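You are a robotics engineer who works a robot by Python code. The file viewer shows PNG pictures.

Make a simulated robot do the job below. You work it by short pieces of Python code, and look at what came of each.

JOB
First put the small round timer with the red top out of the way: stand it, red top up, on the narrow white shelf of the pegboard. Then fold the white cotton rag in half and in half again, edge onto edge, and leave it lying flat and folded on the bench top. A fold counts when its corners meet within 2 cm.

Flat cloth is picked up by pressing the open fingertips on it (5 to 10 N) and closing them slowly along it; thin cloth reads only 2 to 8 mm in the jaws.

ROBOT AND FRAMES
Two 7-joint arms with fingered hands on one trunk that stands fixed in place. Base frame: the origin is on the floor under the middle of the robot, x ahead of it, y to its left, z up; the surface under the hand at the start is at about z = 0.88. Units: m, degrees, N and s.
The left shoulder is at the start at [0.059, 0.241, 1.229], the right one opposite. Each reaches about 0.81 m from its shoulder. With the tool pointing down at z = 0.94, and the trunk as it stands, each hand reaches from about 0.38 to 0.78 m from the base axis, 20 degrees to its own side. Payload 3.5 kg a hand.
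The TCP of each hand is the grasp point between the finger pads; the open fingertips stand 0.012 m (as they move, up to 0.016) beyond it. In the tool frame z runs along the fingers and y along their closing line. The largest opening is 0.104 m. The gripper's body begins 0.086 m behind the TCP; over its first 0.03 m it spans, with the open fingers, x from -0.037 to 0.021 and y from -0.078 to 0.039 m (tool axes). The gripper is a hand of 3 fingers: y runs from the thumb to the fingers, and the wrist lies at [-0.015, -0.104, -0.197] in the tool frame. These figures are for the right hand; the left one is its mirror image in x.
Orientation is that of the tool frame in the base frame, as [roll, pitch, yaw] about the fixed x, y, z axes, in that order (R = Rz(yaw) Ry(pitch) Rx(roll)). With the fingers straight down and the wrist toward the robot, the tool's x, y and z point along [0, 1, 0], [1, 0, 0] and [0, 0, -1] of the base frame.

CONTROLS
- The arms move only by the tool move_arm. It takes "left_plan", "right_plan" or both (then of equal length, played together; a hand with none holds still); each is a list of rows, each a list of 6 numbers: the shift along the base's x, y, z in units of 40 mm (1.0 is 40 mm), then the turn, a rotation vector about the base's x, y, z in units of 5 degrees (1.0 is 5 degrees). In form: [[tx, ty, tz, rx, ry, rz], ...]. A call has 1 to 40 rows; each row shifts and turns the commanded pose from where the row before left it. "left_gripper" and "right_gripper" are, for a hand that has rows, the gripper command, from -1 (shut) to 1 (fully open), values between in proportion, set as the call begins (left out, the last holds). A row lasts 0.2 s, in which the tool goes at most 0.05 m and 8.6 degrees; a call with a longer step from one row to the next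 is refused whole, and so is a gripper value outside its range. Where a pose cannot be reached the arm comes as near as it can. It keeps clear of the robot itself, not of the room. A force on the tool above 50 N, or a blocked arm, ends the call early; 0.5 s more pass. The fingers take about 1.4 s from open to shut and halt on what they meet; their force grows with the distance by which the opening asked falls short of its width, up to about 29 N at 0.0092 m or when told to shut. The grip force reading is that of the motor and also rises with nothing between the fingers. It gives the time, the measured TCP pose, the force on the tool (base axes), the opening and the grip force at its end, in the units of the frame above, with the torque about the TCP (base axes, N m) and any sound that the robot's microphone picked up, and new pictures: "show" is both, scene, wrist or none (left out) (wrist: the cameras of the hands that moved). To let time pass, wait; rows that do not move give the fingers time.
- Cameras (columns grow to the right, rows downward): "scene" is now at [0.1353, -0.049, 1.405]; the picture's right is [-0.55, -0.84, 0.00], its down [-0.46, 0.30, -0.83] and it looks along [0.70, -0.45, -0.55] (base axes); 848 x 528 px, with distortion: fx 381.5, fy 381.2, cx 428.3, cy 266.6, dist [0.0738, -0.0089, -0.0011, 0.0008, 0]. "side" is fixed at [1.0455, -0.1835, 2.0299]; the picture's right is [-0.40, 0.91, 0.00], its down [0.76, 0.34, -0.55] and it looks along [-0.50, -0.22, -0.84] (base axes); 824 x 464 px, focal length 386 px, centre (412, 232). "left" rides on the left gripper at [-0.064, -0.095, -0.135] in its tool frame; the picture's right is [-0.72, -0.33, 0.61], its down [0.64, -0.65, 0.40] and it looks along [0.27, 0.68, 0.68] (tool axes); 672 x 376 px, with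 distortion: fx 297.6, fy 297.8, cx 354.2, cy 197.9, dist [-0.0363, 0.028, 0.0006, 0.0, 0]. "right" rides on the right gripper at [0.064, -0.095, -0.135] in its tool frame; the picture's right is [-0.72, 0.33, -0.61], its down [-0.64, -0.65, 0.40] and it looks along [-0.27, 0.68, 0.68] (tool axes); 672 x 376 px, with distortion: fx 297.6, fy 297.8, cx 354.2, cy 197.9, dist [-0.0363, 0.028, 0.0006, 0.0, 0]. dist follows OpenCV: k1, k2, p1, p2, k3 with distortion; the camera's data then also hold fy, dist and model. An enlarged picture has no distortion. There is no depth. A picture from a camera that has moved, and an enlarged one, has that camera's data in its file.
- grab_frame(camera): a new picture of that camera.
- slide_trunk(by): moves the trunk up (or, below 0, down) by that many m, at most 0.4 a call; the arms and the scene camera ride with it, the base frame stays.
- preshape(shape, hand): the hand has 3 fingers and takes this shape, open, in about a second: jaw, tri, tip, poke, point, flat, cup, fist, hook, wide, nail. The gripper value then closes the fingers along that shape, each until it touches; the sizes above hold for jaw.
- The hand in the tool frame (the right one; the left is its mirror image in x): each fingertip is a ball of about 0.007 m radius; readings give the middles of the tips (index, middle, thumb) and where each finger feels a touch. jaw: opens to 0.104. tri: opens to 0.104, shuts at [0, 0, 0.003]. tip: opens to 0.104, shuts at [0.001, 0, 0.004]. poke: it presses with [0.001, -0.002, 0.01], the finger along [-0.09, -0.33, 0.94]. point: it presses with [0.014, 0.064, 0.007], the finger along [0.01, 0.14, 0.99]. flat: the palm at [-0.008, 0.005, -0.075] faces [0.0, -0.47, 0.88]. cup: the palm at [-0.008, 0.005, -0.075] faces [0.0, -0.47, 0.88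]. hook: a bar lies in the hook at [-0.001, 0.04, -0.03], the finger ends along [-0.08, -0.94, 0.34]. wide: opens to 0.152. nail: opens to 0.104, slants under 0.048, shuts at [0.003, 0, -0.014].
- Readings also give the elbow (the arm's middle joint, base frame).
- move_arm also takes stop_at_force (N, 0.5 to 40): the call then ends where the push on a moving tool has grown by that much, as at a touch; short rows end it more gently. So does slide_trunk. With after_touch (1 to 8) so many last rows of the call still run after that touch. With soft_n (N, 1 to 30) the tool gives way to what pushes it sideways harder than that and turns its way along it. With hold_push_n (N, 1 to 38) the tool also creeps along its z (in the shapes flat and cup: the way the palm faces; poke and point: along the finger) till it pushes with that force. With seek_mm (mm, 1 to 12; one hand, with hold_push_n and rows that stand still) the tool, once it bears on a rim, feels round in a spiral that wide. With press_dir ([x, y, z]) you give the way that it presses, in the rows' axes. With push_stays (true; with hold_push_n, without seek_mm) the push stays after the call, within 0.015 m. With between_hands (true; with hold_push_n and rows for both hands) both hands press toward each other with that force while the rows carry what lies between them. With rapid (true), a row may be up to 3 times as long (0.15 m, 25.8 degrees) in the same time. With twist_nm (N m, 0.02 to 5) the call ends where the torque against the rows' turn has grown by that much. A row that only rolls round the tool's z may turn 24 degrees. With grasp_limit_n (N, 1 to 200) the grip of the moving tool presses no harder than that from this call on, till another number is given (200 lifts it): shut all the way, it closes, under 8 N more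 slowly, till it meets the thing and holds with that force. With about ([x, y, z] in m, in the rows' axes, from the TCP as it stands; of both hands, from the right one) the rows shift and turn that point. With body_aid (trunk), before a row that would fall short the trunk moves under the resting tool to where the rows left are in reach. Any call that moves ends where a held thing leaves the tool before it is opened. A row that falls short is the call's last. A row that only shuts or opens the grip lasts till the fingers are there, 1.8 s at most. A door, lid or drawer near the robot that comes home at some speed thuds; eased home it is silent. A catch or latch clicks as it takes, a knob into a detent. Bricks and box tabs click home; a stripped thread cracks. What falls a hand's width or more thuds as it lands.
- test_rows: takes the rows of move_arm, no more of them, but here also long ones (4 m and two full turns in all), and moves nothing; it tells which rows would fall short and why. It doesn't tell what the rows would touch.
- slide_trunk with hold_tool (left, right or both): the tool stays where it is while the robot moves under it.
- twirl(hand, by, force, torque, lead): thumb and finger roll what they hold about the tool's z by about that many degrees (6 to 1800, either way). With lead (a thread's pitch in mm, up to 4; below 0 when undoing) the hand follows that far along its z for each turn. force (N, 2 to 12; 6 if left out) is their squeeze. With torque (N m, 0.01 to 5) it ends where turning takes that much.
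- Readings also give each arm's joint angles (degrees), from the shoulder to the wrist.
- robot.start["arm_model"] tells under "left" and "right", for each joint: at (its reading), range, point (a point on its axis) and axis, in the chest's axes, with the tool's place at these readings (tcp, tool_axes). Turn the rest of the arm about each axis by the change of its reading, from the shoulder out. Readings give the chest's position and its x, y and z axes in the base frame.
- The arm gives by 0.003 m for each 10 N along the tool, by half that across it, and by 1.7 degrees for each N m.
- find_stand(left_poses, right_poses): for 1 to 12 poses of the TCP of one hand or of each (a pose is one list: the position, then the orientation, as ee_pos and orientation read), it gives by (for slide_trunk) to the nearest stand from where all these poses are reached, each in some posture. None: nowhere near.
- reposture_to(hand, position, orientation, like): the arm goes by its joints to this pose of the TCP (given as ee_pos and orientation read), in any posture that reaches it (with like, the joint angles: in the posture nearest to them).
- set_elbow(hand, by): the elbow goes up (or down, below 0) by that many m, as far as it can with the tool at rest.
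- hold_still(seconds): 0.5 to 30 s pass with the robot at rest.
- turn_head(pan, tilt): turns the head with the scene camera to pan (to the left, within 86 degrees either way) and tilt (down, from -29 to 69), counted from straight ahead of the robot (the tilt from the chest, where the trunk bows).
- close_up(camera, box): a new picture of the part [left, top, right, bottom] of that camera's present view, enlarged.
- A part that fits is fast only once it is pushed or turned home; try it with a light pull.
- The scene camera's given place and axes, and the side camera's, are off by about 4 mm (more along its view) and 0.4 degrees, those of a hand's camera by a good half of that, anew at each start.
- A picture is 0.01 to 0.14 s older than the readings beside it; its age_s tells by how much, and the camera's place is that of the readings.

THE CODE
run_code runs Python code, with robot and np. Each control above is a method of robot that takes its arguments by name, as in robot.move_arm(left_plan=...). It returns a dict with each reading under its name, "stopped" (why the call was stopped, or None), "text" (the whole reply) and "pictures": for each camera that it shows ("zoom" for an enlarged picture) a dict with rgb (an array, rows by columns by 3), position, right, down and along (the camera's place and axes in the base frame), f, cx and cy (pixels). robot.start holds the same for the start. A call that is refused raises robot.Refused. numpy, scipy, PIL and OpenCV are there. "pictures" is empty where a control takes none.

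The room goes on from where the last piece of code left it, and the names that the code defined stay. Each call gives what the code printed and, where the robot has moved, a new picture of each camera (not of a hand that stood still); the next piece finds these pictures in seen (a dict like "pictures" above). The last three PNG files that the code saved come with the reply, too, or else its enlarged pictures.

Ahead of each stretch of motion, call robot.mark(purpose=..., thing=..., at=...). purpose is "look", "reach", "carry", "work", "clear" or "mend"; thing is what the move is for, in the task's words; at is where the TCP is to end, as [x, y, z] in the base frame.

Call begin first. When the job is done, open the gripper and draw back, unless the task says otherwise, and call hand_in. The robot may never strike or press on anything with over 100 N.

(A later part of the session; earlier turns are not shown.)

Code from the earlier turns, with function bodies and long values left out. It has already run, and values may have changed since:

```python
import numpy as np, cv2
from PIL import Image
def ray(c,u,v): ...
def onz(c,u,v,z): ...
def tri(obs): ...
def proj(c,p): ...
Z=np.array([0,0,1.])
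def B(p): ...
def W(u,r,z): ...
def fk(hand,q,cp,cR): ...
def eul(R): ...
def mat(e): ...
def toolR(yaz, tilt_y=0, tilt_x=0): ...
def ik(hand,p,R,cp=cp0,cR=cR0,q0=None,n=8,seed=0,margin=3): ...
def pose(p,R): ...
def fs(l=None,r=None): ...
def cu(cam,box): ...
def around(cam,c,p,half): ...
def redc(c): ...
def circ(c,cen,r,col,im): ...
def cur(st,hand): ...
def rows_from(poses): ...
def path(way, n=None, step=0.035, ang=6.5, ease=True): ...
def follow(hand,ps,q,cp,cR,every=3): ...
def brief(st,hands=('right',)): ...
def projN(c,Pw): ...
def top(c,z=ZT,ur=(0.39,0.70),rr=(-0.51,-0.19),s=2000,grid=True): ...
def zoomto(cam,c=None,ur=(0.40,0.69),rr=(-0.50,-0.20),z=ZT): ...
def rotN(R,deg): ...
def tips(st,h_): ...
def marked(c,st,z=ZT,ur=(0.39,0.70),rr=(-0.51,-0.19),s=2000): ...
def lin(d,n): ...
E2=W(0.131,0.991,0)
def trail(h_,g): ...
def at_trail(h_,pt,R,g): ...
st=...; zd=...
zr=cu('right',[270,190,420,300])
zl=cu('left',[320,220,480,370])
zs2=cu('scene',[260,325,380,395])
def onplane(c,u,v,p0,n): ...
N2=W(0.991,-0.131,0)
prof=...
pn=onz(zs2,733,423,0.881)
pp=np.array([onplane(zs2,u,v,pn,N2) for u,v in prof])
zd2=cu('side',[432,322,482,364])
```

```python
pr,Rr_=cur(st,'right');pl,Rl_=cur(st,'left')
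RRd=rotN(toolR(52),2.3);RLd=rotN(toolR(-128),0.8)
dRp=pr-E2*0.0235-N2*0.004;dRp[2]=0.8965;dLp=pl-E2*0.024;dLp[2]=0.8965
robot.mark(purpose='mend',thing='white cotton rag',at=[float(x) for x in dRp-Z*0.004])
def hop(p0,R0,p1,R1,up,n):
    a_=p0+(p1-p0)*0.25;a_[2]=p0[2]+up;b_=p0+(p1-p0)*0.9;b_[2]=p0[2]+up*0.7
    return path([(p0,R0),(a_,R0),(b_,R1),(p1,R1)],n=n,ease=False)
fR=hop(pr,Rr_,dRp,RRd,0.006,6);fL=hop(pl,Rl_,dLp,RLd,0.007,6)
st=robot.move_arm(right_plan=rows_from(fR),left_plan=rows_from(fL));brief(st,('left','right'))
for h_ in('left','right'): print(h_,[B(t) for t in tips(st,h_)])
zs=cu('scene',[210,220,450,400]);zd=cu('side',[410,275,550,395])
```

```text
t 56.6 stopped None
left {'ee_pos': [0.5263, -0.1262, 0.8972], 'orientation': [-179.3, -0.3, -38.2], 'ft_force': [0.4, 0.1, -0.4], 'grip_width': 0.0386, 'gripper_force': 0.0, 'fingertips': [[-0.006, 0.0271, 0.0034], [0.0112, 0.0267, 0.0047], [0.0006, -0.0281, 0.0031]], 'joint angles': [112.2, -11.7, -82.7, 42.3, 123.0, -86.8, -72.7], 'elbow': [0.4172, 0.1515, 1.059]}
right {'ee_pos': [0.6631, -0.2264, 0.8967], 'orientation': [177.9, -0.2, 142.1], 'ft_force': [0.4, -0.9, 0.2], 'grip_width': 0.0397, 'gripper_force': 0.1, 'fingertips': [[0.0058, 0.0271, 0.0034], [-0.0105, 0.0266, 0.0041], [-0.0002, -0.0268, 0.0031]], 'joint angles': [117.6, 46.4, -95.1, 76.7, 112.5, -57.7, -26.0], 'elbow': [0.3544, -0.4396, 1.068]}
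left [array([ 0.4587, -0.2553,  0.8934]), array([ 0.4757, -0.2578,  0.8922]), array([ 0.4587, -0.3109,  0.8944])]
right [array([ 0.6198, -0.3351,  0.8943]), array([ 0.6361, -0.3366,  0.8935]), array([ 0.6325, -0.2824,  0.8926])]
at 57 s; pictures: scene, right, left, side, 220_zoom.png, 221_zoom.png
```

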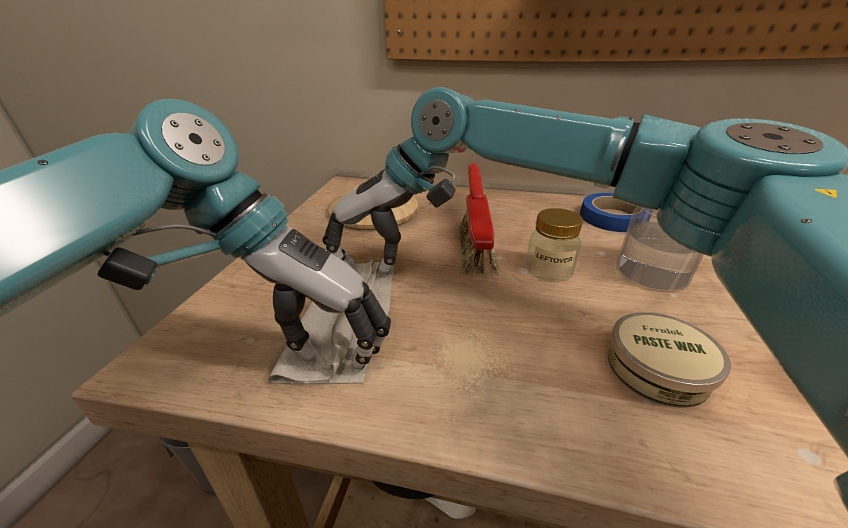

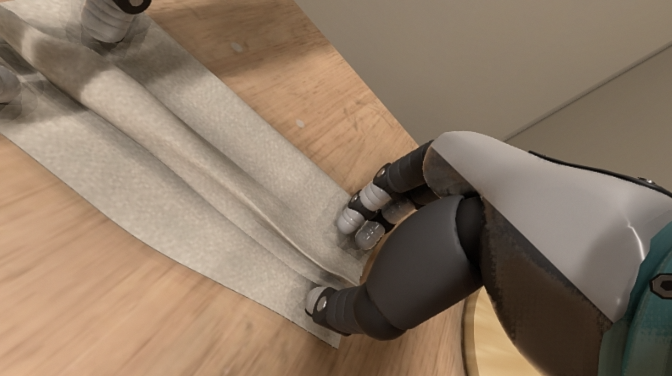

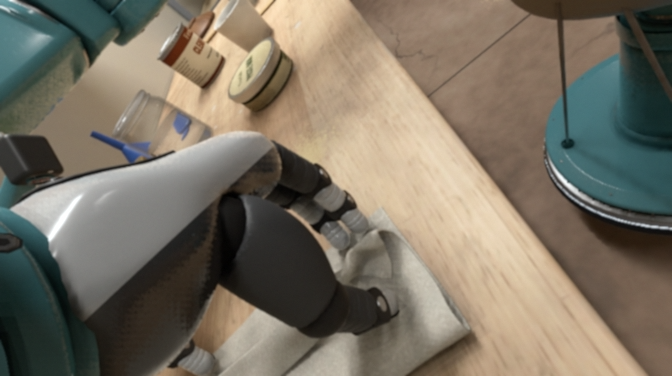

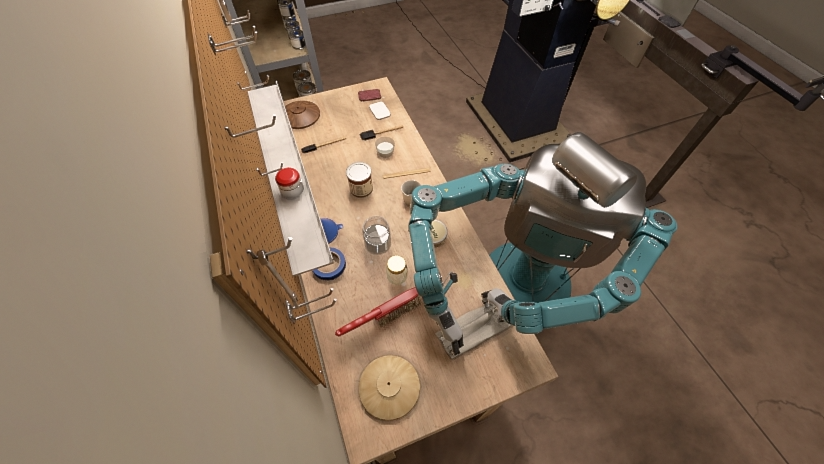

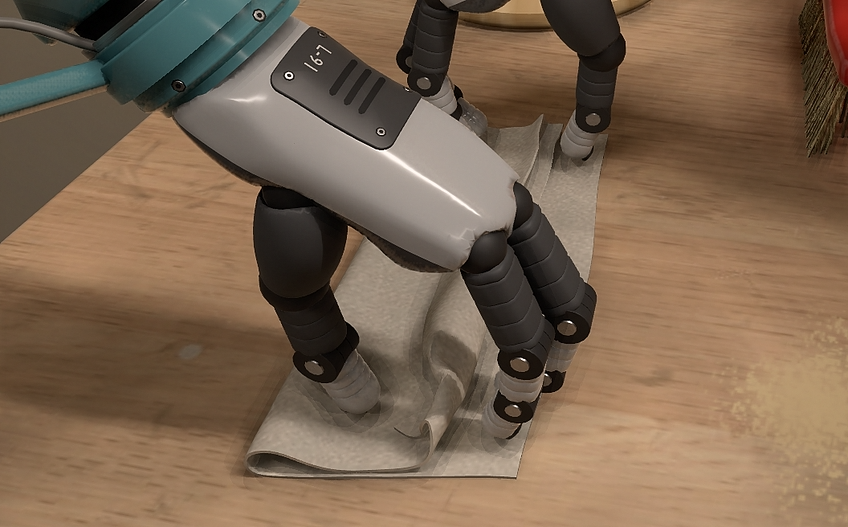

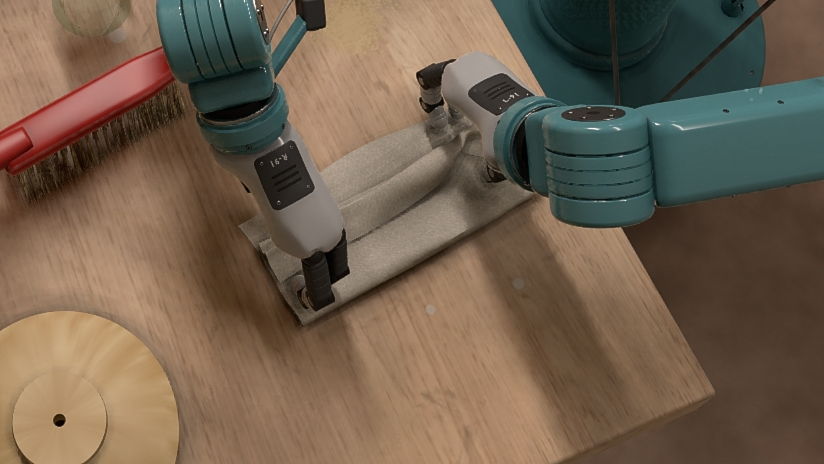

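```python
st=robot.move_arm(right_plan=[[0]*6]*5,left_plan=[[0]*6]*5,hold_push_n=3);brief(st,('left','right'))
for h_ in('left','right'): print(h_,[B(t) for t in tips(st,h_)])
st=robot.move_arm(right_plan=lin(-E2*0.008,2),left_plan=lin(-E2*0.005,2),hold_push_n=3,right_gripper=0.06,left_gripper=-0.05);brief(st,('left','right'))
for h_ in('left','right'): print(h_,[B(t) for t in tips(st,h_)])
zs=cu('scene',[210,220,450,400]);zd=cu('side',[410,275,550,395])
```

```text
t 57.9 stopped None
left {'ee_pos': [0.5254, -0.1271, 0.893], 'orientation': [-179.3, -0.3, -38.3], 'ft_force': [-0.3, -0.1, 3.7], 'mean force': [0.15, -0.11, 0.63], 'grip_width': 0.0385, 'gripper_force': 0.0, 'fingertips': [[-0.0065, 0.0263, 0.004], [0.0112, 0.0267, 0.0047], [0.0006, -0.0281, 0.0031]], 'joint angles': [111.6, -11.5, -82.7, 42.8, 122.7, -86.2, -72.8], 'elbow': [0.4128, 0.1566, 1.0548]}
right {'ee_pos': [0.6626, -0.2255, 0.8926], 'orientation': [177.8, 0.0, 142.0], 'ft_force': [-0.5, -0.7, 2.6], 'mean force': [-0.19, 0.17, 0.67], 'grip_width': 0.0396, 'gripper_force': 0.0, 'fingertips': [[0.0058, 0.0271, 0.0034], [-0.0105, 0.0266, 0.0041], [-0.0002, -0.0268, 0.0031]], 'joint angles': [117.0, 46.4, -95.1, 76.9, 112.2, -57.3, -26.0], 'elbow': [0.3527, -0.4393, 1.07]}
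left [array([ 0.458 , -0.2548,  0.8886]), array([ 0.4756, -0.2565,  0.888 ]), array([ 0.4587, -0.3097,  0.8902])]
right [array([ 0.6189, -0.3354,  0.8902]), array([ 0.6351, -0.3369,  0.8895]), array([ 0.6314, -0.2826,  0.8885])]
t 58.8 stopped None
left {'ee_pos': [0.5295, -0.1221, 0.8929], 'orientation': [-179.3, -0.3, -38.2], 'ft_force': [0.9, -0.1, 2.4], 'grip_width': 0.0505, 'gripper_force': 0.1, 'fingertips': [[-0.0061, 0.034, 0.0044], [0.0089, 0.0345, 0.004], [0.0009, -0.0319, 0.0032]], 'joint angles': [111.5, -11.0, -82.6, 42.7, 122.6, -86.6, -73.2], 'elbow': [0.4175, 0.1575, 1.0543]}
right {'ee_pos': [0.6688, -0.2186, 0.8951], 'orientation': [178.0, -0.1, 142.0], 'ft_force': [0.9, -0.4, 4.0], 'grip_width': 0.0591, 'gripper_force': 5.6, 'fingertips': [[0.0058, 0.0335, 0.0037], [-0.0109, 0.036, 0.0038], [-0.0003, -0.0393, 0.0034]], 'joint angles': [116.9, 44.8, -94.9, 75.4, 112.0, -57.4, -25.8], 'elbow': [0.3564, -0.4338, 1.0647]}
left [array([ 0.4587, -0.2537,  0.8881]), array([ 0.4737, -0.2549,  0.8885]), array([ 0.4579, -0.3199,  0.8901])]
right [array([ 0.6176, -0.351 ,  0.8926]), array([ 0.6339, -0.3555,  0.8925]), array([ 0.6325, -0.2795,  0.8903])]
at 59 s; pictures: scene, right, left, side, 225_zoom.png, 226_zoom.png
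```

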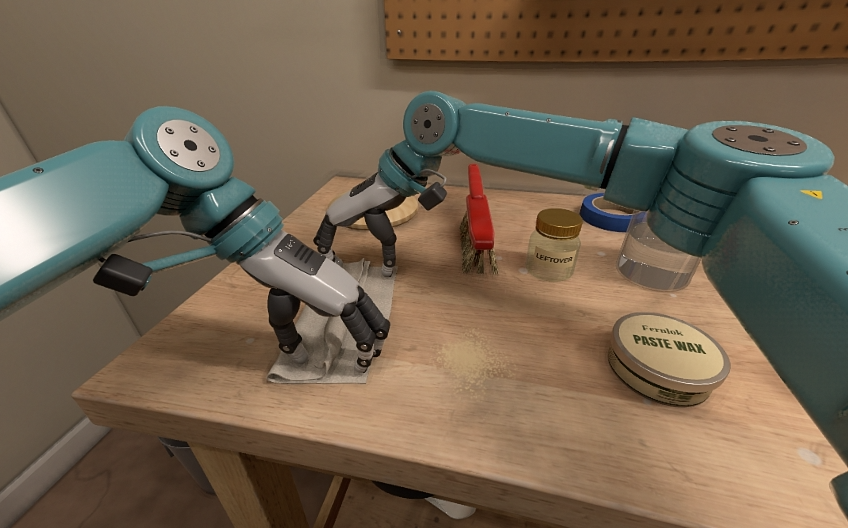

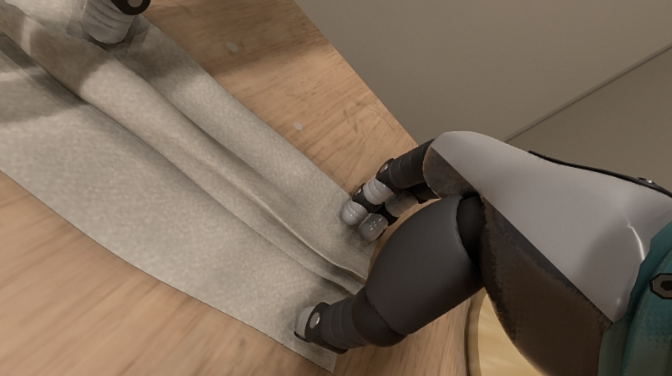

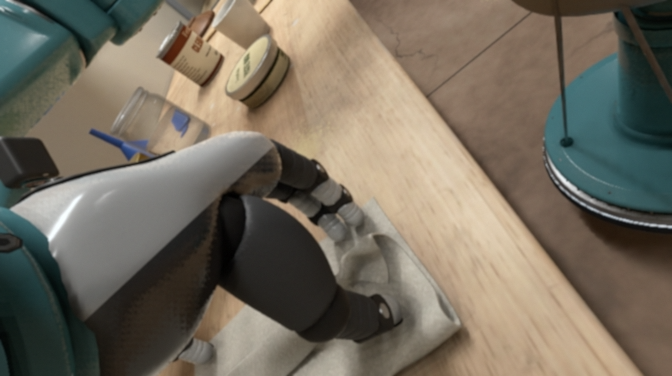

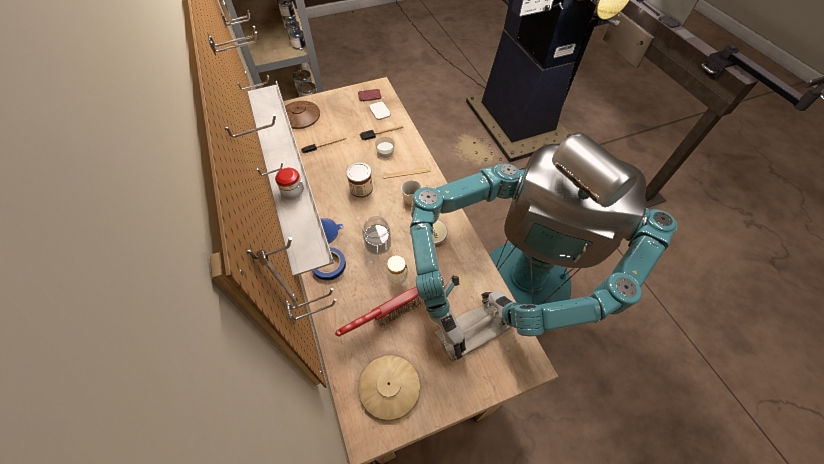

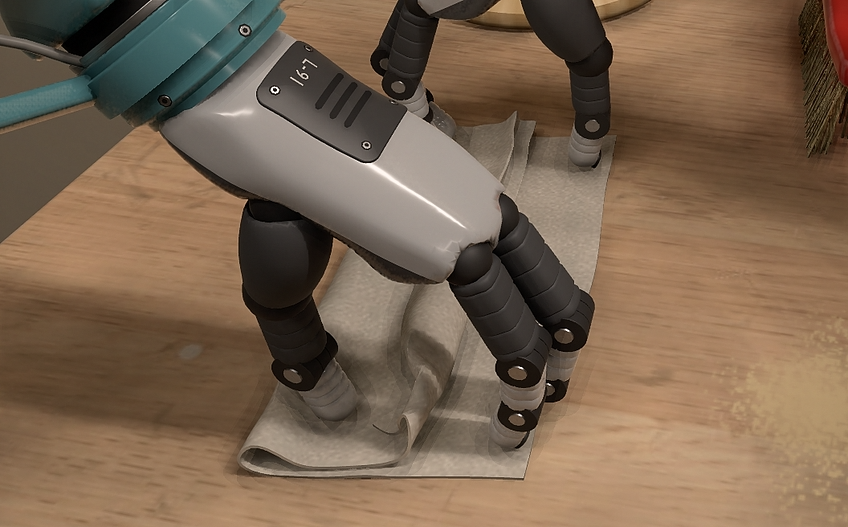

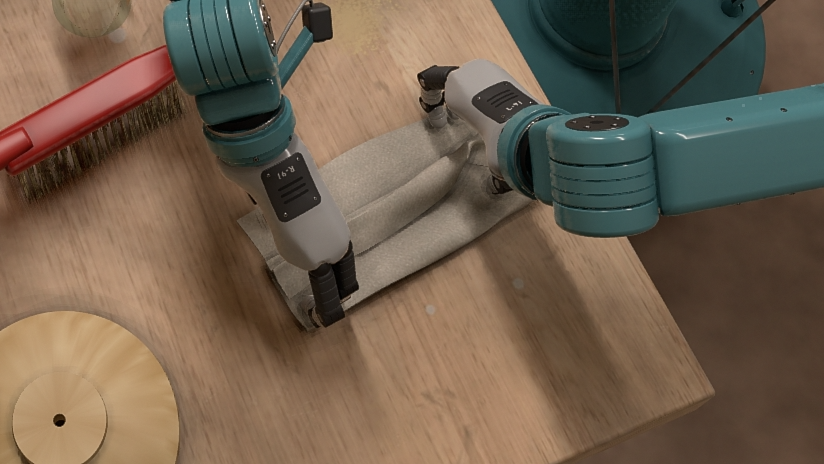

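```python
zd2=cu('side',[432,322,482,364]);zs2=cu('scene',[255,325,380,395])
Image.fromarray(np.hstack([top(zd,0.883,(0.40,0.68),(-0.39,-0.21),3000),top(zs,0.883,(0.40,0.68),(-0.39,-0.21),3000)])).save('a.png')
Image.fromarray(zd2['rgb']).save('b.png');Image.fromarray(zs2['rgb']).save('c.png')
```

```text
at 59 s; pictures: a.png, b.png, c.png
```

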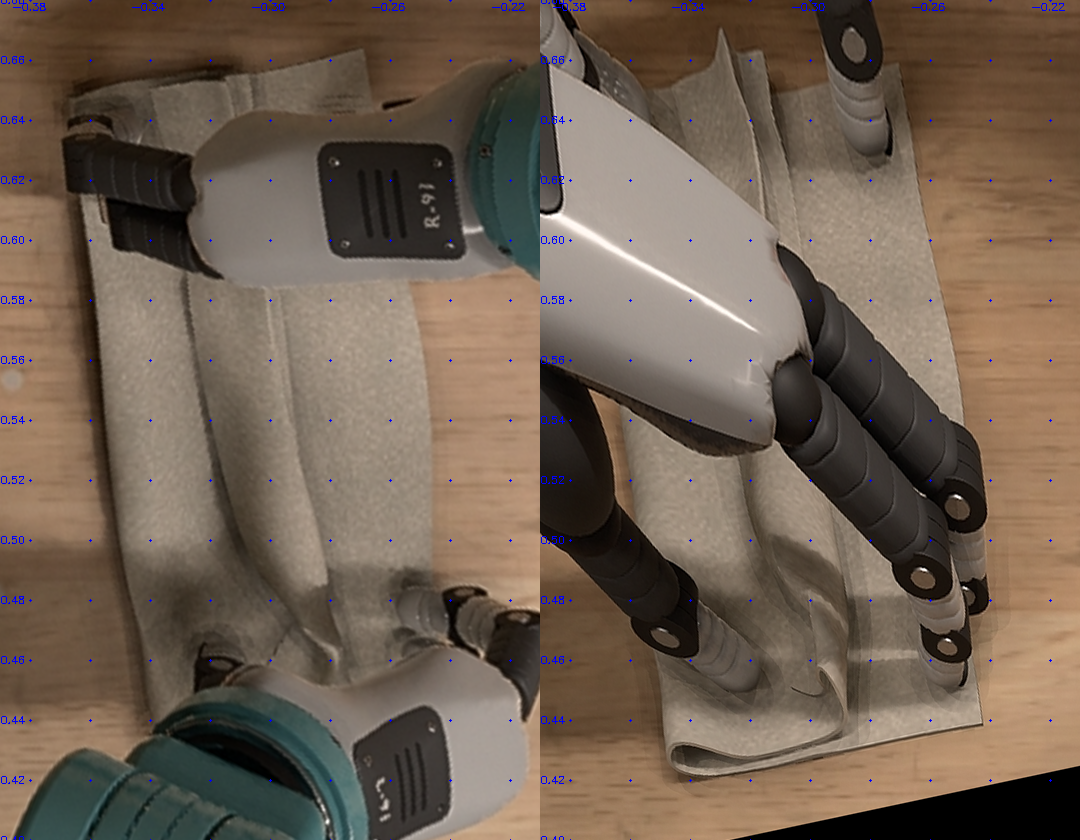

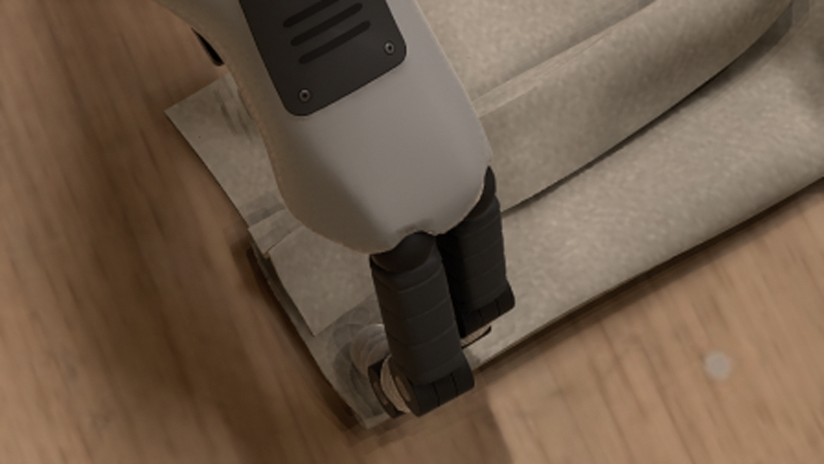

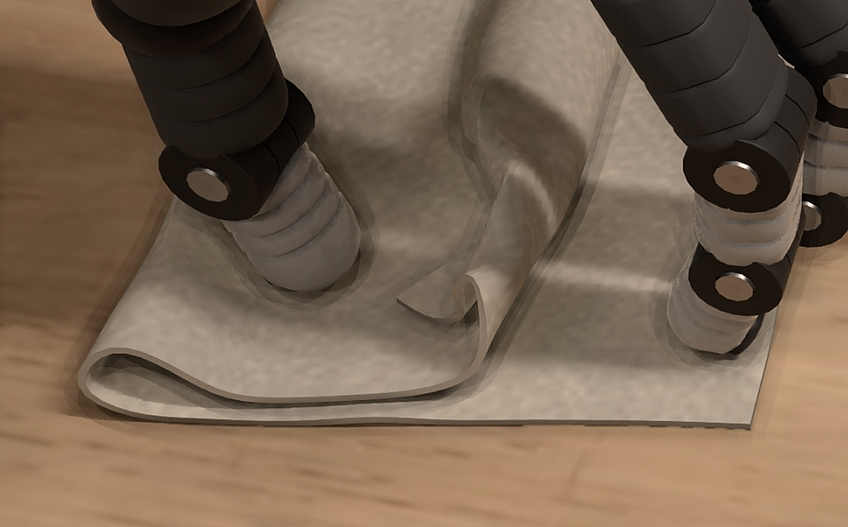

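```python
pr,Rr_=cur(st,'right');pl,Rl_=cur(st,'left')
st=robot.move_arm(right_plan=lin(Z*0.02,2),left_plan=lin(Z*0.024,2))
pr,Rr_=cur(st,'right');pl,Rl_=cur(st,'left')
RRs=rotN(toolR(52),0);RLs=rotN(toolR(-128),-4)
sR=W(0.6265,-0.3475,0.899);sL=W(0.463,-0.324,0.899)
def over(p0,R0,p1,R1,n):
    m=p1.copy();m[2]=p0[2]-0.001
    return path([(p0,R0),(m,R1)],n=n,ease=False)+[(m+(p1-m)*t,R1) for t in (0.4,0.8,1)]
st=robot.move_arm(right_plan=rows_from(over(pr,Rr_,sR,RRs,4)),left_plan=rows_from(over(pl,Rl_,sL,RLs,4)),right_gripper=-0.92,left_gripper=-0.92);brief(st,('left','right'))
for h_ in('left','right'): print(h_,[B(t) for t in tips(st,h_)])
zs=cu('scene',[210,220,450,400]);zr=cu('right',[270,190,420,300]);zl=cu('left',[300,190,460,340])
```

```text
t 61.7 stopped None
left {'ee_pos': [0.5566, -0.0986, 0.8982], 'orientation': [175.8, 0.2, -38.1], 'ft_force': [0.3, -0.7, 0.0], 'grip_width': 0.0059, 'gripper_force': 0.1, 'fingertips': [[-0.0067, 0.0081, 0.0028], [0.0108, 0.008, 0.0032], [0.0004, -0.0088, 0.0021]], 'joint angles': [112.7, -12.3, -82.3, 29.2, 127.6, -93.3, -82.4], 'elbow': [0.4146, 0.1475, 1.0504]}
right {'ee_pos': [0.6883, -0.1982, 0.8986], 'orientation': [179.8, 0.1, 142.0], 'ft_force': [-0.7, -0.5, 0.9], 'grip_width': 0.0053, 'gripper_force': 0.0, 'fingertips': [[0.006, 0.008, 0.0042], [-0.0105, 0.0105, 0.0037], [-0.0004, -0.01, 0.003]], 'joint angles': [117.6, 38.2, -93.4, 68.3, 111.0, -60.9, -25.1], 'elbow': [0.3786, -0.404, 1.0675]}
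left [array([ 0.4576, -0.3148,  0.896 ]), array([ 0.475 , -0.317 ,  0.8956]), array([ 0.4626, -0.3325,  0.8955])]
right [array([ 0.6199, -0.3538,  0.8944]), array([ 0.636 , -0.3583,  0.895 ]), array([ 0.6285, -0.3367,  0.8956])]
at 62 s; pictures: scene, right, left, side, 232_zoom.png, 233_zoom.png, 234_zoom.png
```

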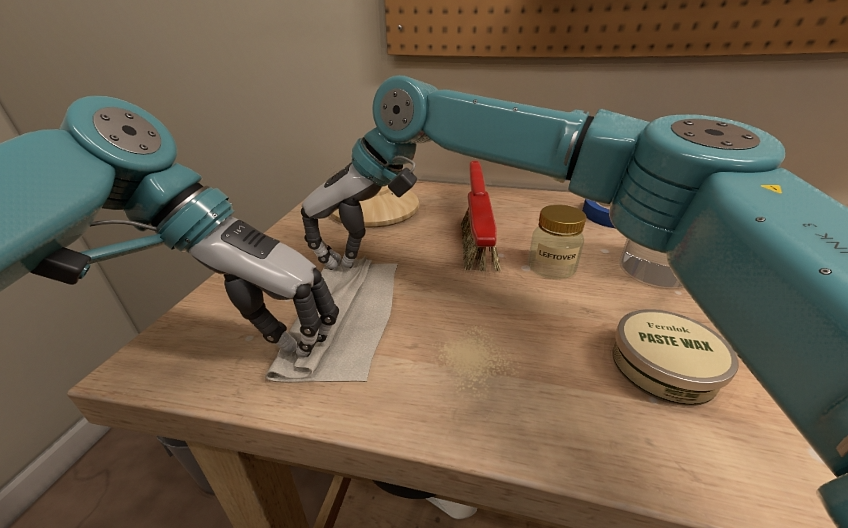

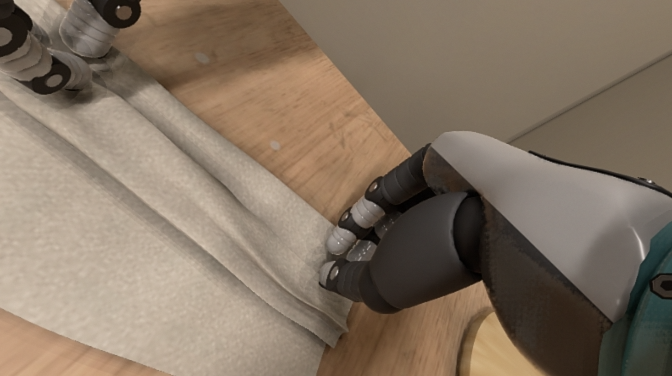

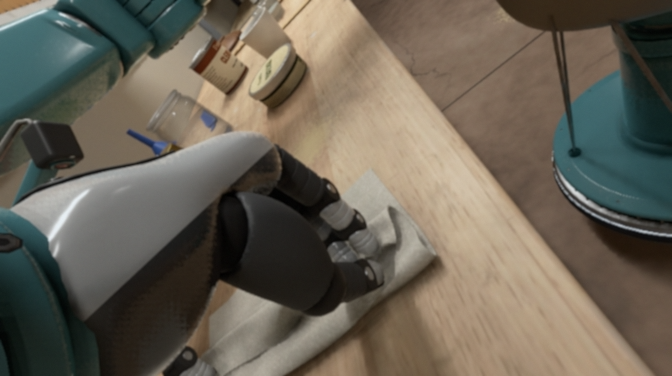

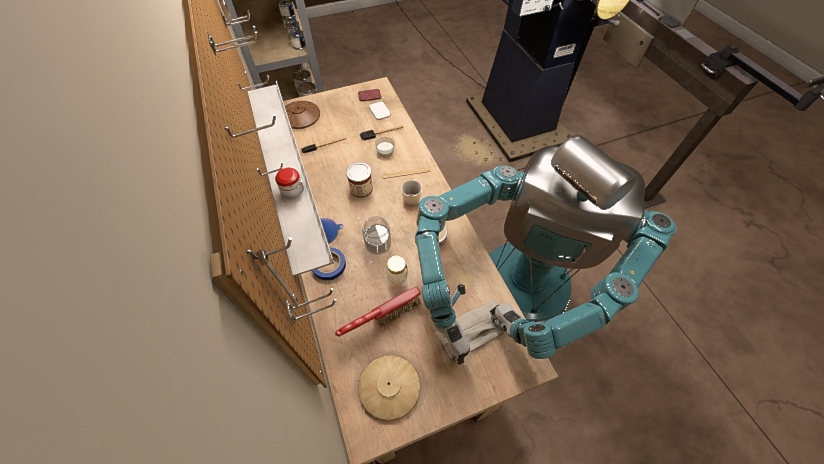

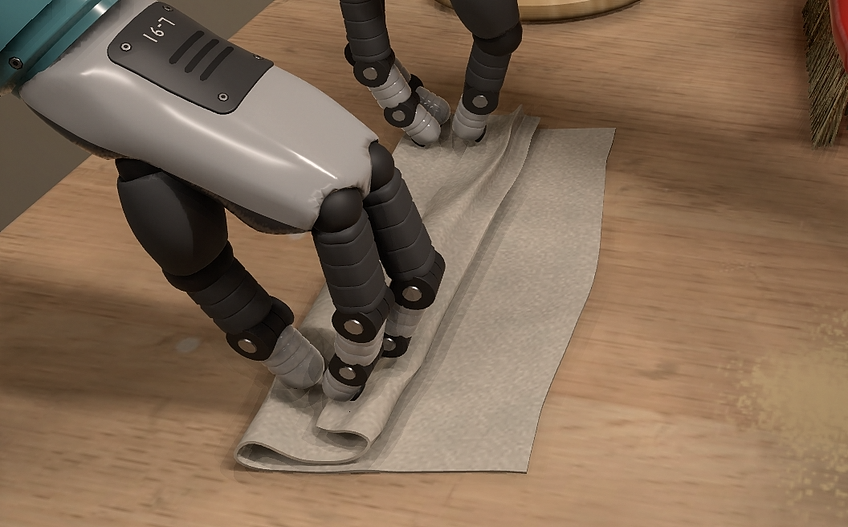

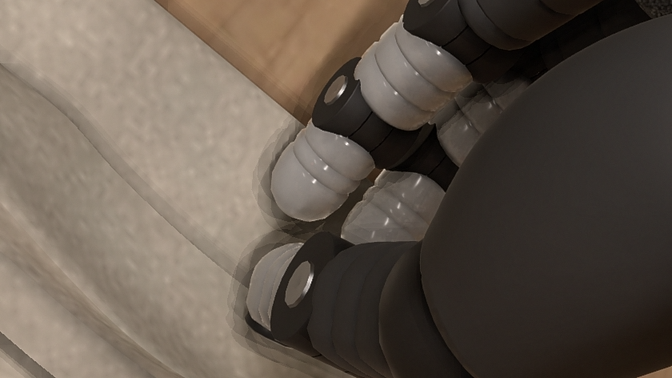

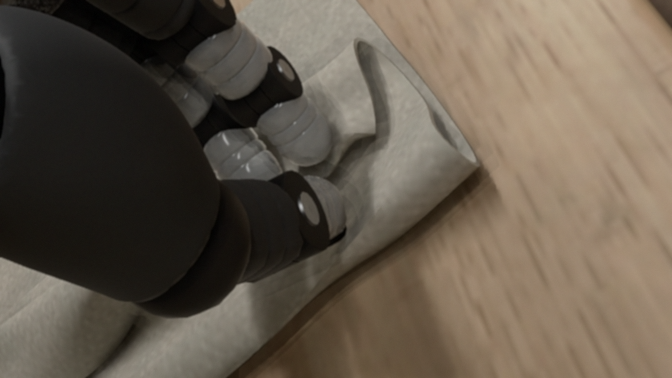

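```python
def linr(d,deg,n): return [[float(x) for x in np.r_[d/0.04/n,N2*deg/5/n]]]*n
st=robot.move_arm(right_plan=[[0]*6]*6,left_plan=[[0]*6]*6,hold_push_n=3.5);brief(st,('left','right'))
for h_ in('left','right'): print(h_,[B(t) for t in tips(st,h_)])
st=robot.move_arm(right_plan=linr(E2*0.021,0,3),left_plan=linr(E2*0.021,1.0,3),hold_push_n=3.5,right_gripper=-0.1,left_gripper=-0.1);brief(st,('left','right'))
for h_ in('left','right'): print(h_,[B(t) for t in tips(st,h_)])
zs=cu('scene',[210,220,450,400]);zd=cu('side',[410,275,550,395])
```

```text
t 63.5 stopped None
left {'ee_pos': [0.5571, -0.0971, 0.8939], 'orientation': [175.8, 0.1, -38.1], 'ft_force': [1.7, 0.2, 2.4], 'mean force': [0.38, -0.03, 1.93], 'grip_width': 0.0054, 'gripper_force': 0.1, 'fingertips': [[-0.0057, 0.008, 0.0031], [0.0106, 0.0085, 0.0042], [-0.0001, -0.0088, 0.0028]], 'joint angles': [112.1, -12.1, -82.2, 29.9, 127.2, -92.7, -82.4], 'elbow': [0.4165, 0.1484, 1.0474]}
right {'ee_pos': [0.6865, -0.1967, 0.8932], 'orientation': [179.8, 0.1, 142.0], 'ft_force': [-0.4, -0.9, 4.3], 'mean force': [-0.13, -0.16, 1.57], 'grip_width': 0.0053, 'gripper_force': 0.1, 'fingertips': [[0.006, 0.008, 0.0042], [-0.0113, 0.0089, 0.0041], [-0.0004, -0.01, 0.003]], 'joint angles': [117.0, 38.3, -93.3, 68.6, 110.6, -60.4, -25.0], 'elbow': [0.3819, -0.4016, 1.0612]}
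left [array([ 0.4579, -0.3164,  0.8914]), array([ 0.4742, -0.3178,  0.8903]), array([ 0.4615, -0.3338,  0.8905])]
right [array([ 0.6176, -0.3536,  0.889 ]), array([ 0.6347, -0.3566,  0.8892]), array([ 0.6261, -0.3365,  0.8902])]
t 64.6 stopped None
left {'ee_pos': [0.5442, -0.1149, 0.8932], 'orientation': [176.8, 0.0, -38.3], 'ft_force': [-0.7, -0.6, 2.1], 'grip_width': 0.0609, 'gripper_force': 23.5, 'fingertips': [[-0.0058, 0.0322, 0.0042], [0.0112, 0.0338, 0.0047], [-0.0006, -0.0449, 0.001]], 'joint angles': [112.2, -12.6, -82.1, 33.8, 126.2, -90.3, -79.0], 'elbow': [0.4178, 0.1483, 1.0492]}
right {'ee_pos': [0.6743, -0.2153, 0.8922], 'orientation': [179.8, 0.1, 142.1], 'ft_force': [0.5, -0.2, 0.5], 'grip_width': 0.0492, 'gripper_force': 27.2, 'fingertips': [[0.0052, 0.0215, 0.002], [-0.0106, 0.0297, 0.0029], [0.0, -0.0267, 0.0018]], 'joint angles': [117.0, 42.5, -93.0, 73.0, 110.1, -60.5, -24.8], 'elbow': [0.3697, -0.4231, 1.0606]}
left [array([ 0.4641, -0.2707,  0.8908]), array([ 0.4811, -0.2711,  0.8904]), array([ 0.4602, -0.348 ,  0.8897])]
right [array([ 0.6212, -0.3453,  0.8903]), array([ 0.6359, -0.3554,  0.8894]), array([ 0.6323, -0.2981,  0.8903])]
at 65 s; pictures: scene, right, left, side, 238_zoom.png, 239_zoom.png
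```

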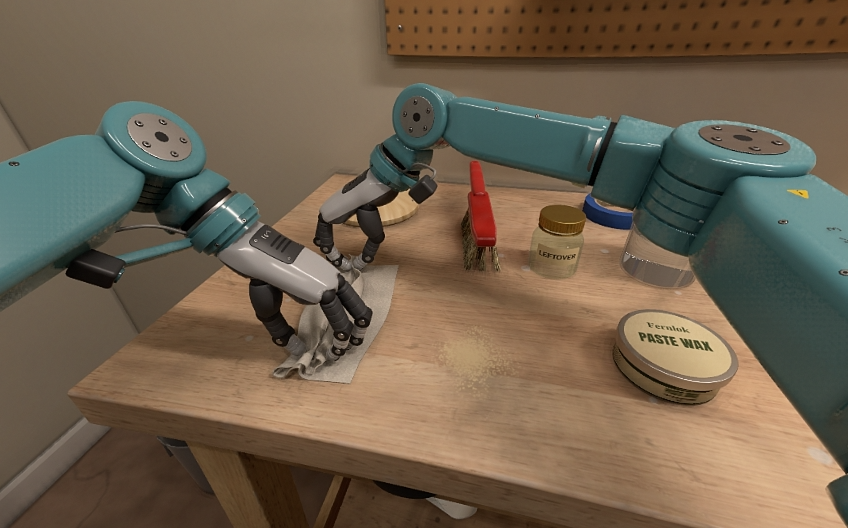

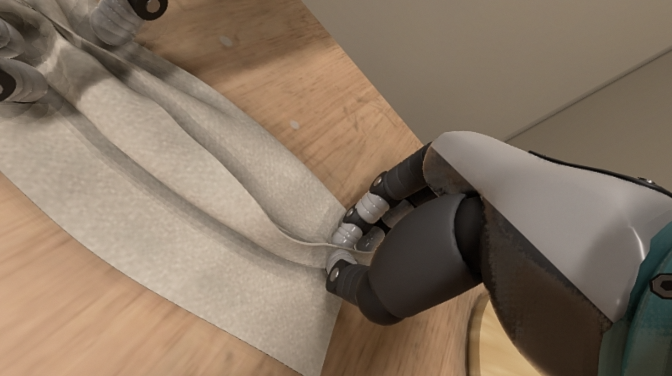

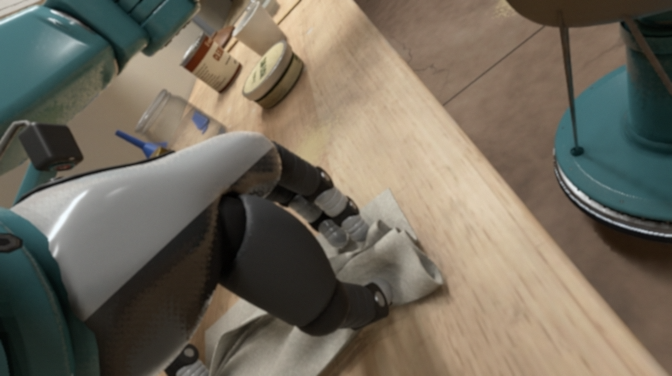

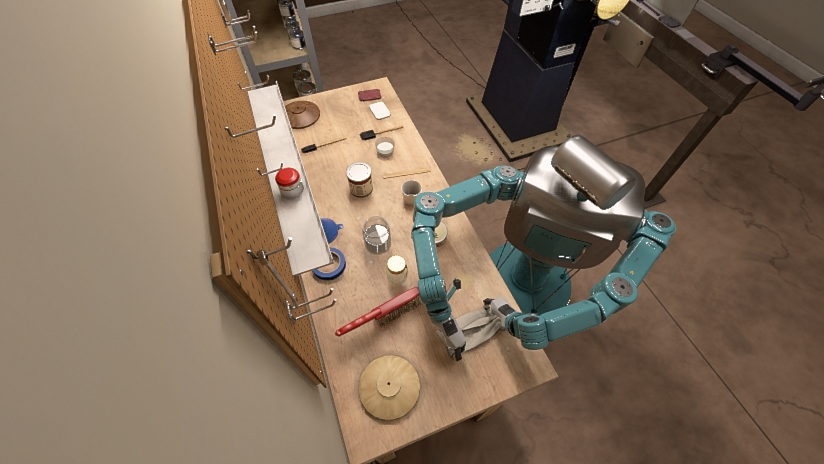

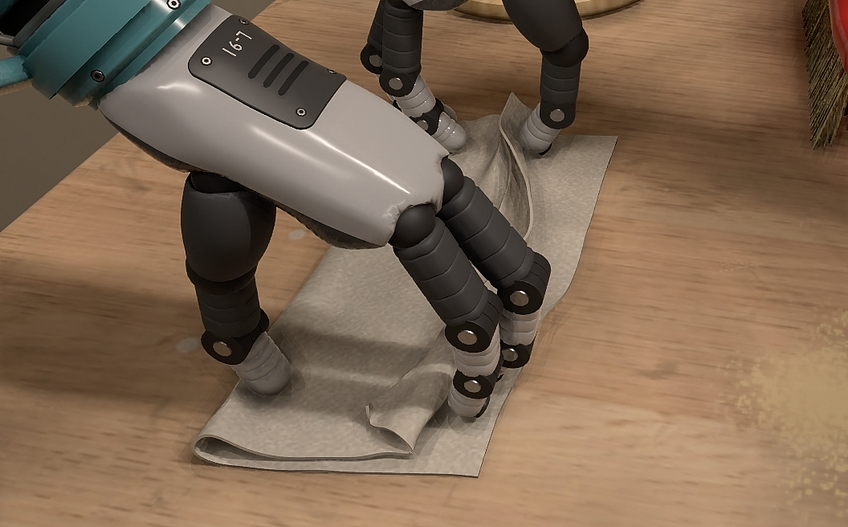

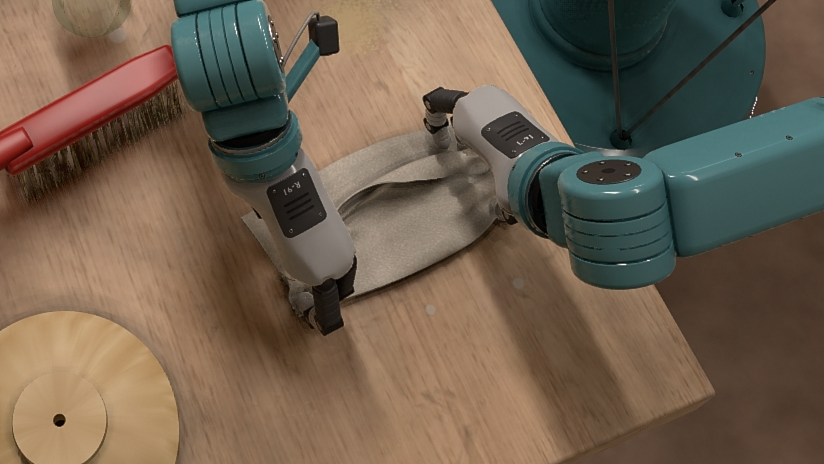

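```python
st=robot.move_arm(right_plan=lin(Z*0.035,3),left_plan=lin(Z*0.035,3));brief(st,('left','right'))
for h_ in('left','right'): print(h_,[B(t) for t in tips(st,h_)])
zs=cu('scene',[210,220,450,400]);zd=cu('side',[410,275,550,395])
```

```text
t 67.2 stopped None
left {'ee_pos': [0.544, -0.1148, 0.9266], 'orientation': [176.7, 0.0, -38.3], 'ft_force': [-0.3, 0.0, -0.2], 'grip_width': 0.035, 'gripper_force': 0.0, 'fingertips': [[-0.0057, 0.0264, 0.0037], [0.011, 0.0258, 0.0037], [0.0001, -0.0264, 0.0032]], 'joint angles': [115.7, -14.8, -79.7, 28.7, 126.6, -94.4, -78.9], 'elbow': [0.4129, 0.1375, 1.0705]}
right {'ee_pos': [0.6741, -0.2152, 0.9256], 'orientation': [179.8, 0.0, 142.1], 'ft_force': [-0.7, -0.4, 0.9], 'grip_width': 0.0409, 'gripper_force': 0.0, 'fingertips': [[0.0063, 0.0294, 0.0039], [-0.0114, 0.0291, 0.0042], [0.0, -0.0301, 0.0028]], 'joint angles': [119.8, 41.5, -91.1, 71.0, 110.8, -65.0, -24.2], 'elbow': [0.3697, -0.42, 1.0761]}
left [array([ 0.4633, -0.2764,  0.9244]), array([ 0.4798, -0.279 ,  0.9244]), array([ 0.4629, -0.3295,  0.9219])]
right [array([ 0.6189, -0.3529,  0.9218]), array([ 0.6365, -0.3548,  0.9215]), array([ 0.6325, -0.2946,  0.9227])]
at 67 s; pictures: scene, right, left, side, 242_zoom.png, 243_zoom.png
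```

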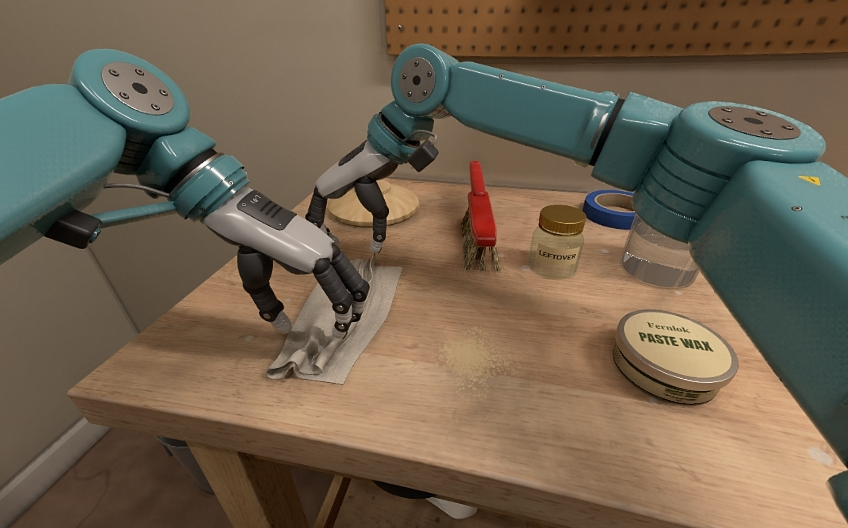

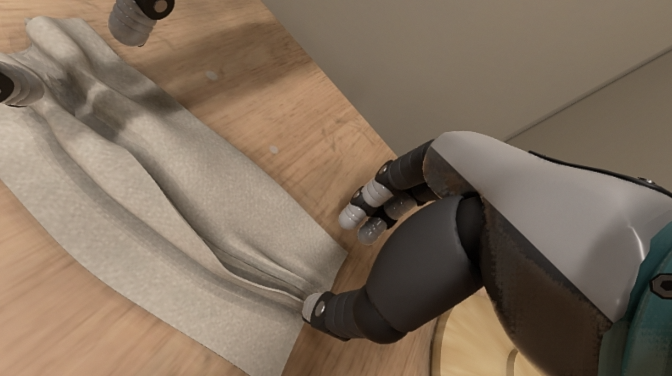

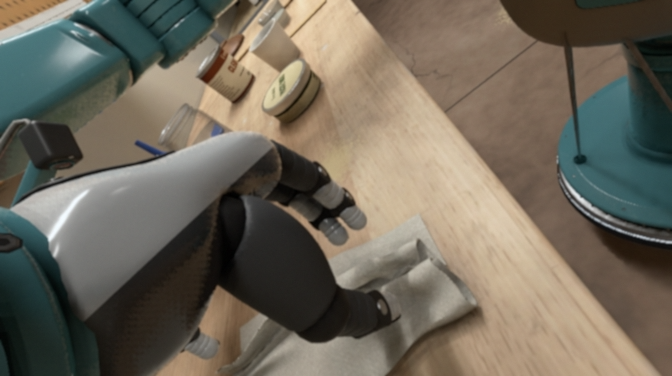

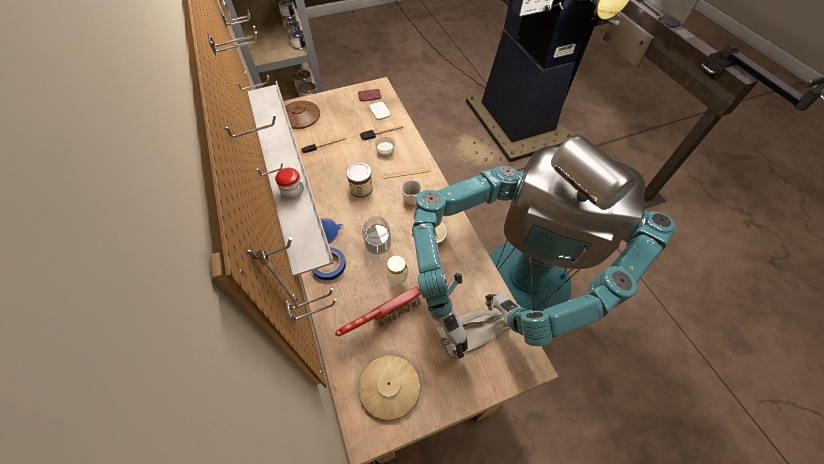

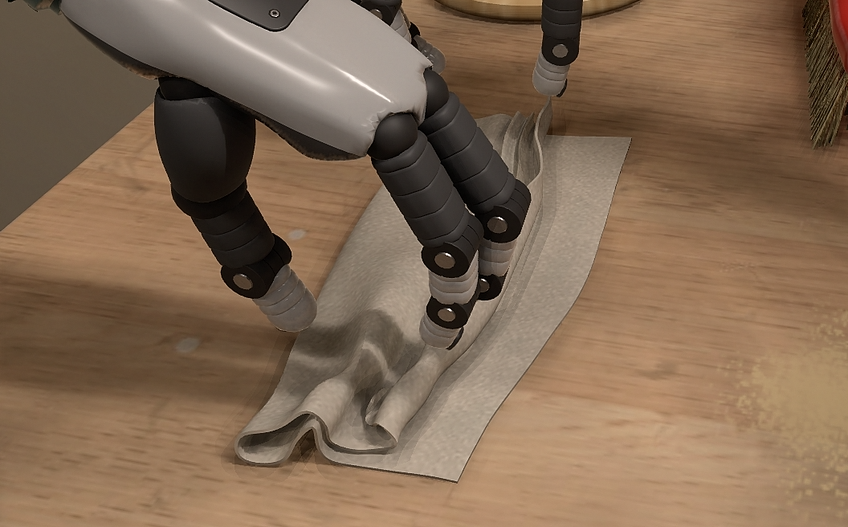

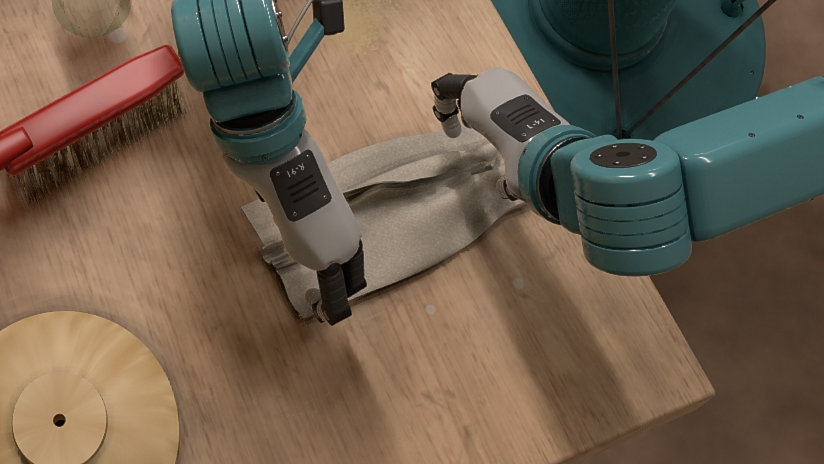

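```python
zs2=cu('scene',[255,325,375,395]);zs3=cu('scene',[335,235,415,295]);zr=cu('right',[150,200,360,360])
```

```text
at 67 s; pictures: 245_zoom.png, 246_zoom.png, 247_zoom.png
```

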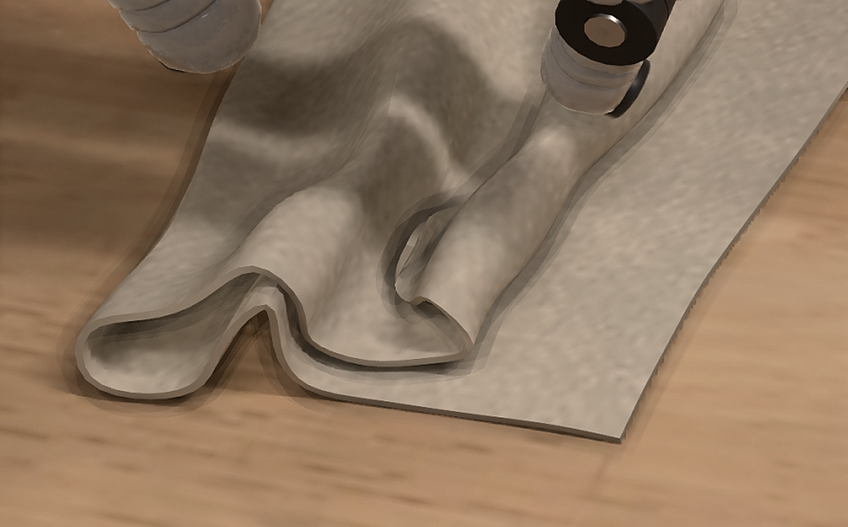

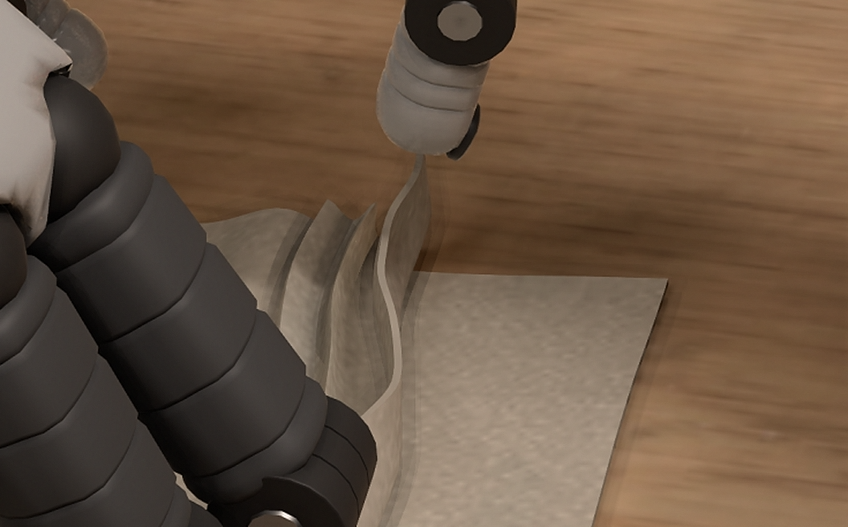

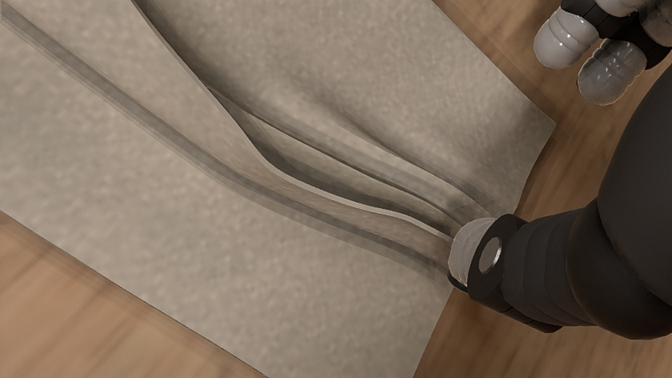

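```python
zd2=cu('side',[432,318,482,364]);zl=cu('left',[340,205,490,330]);zr2=cu('right',[0,10,200,190])
```

```text
at 67 s; pictures: 248_zoom.png, 249_zoom.png, 250_zoom.png
```

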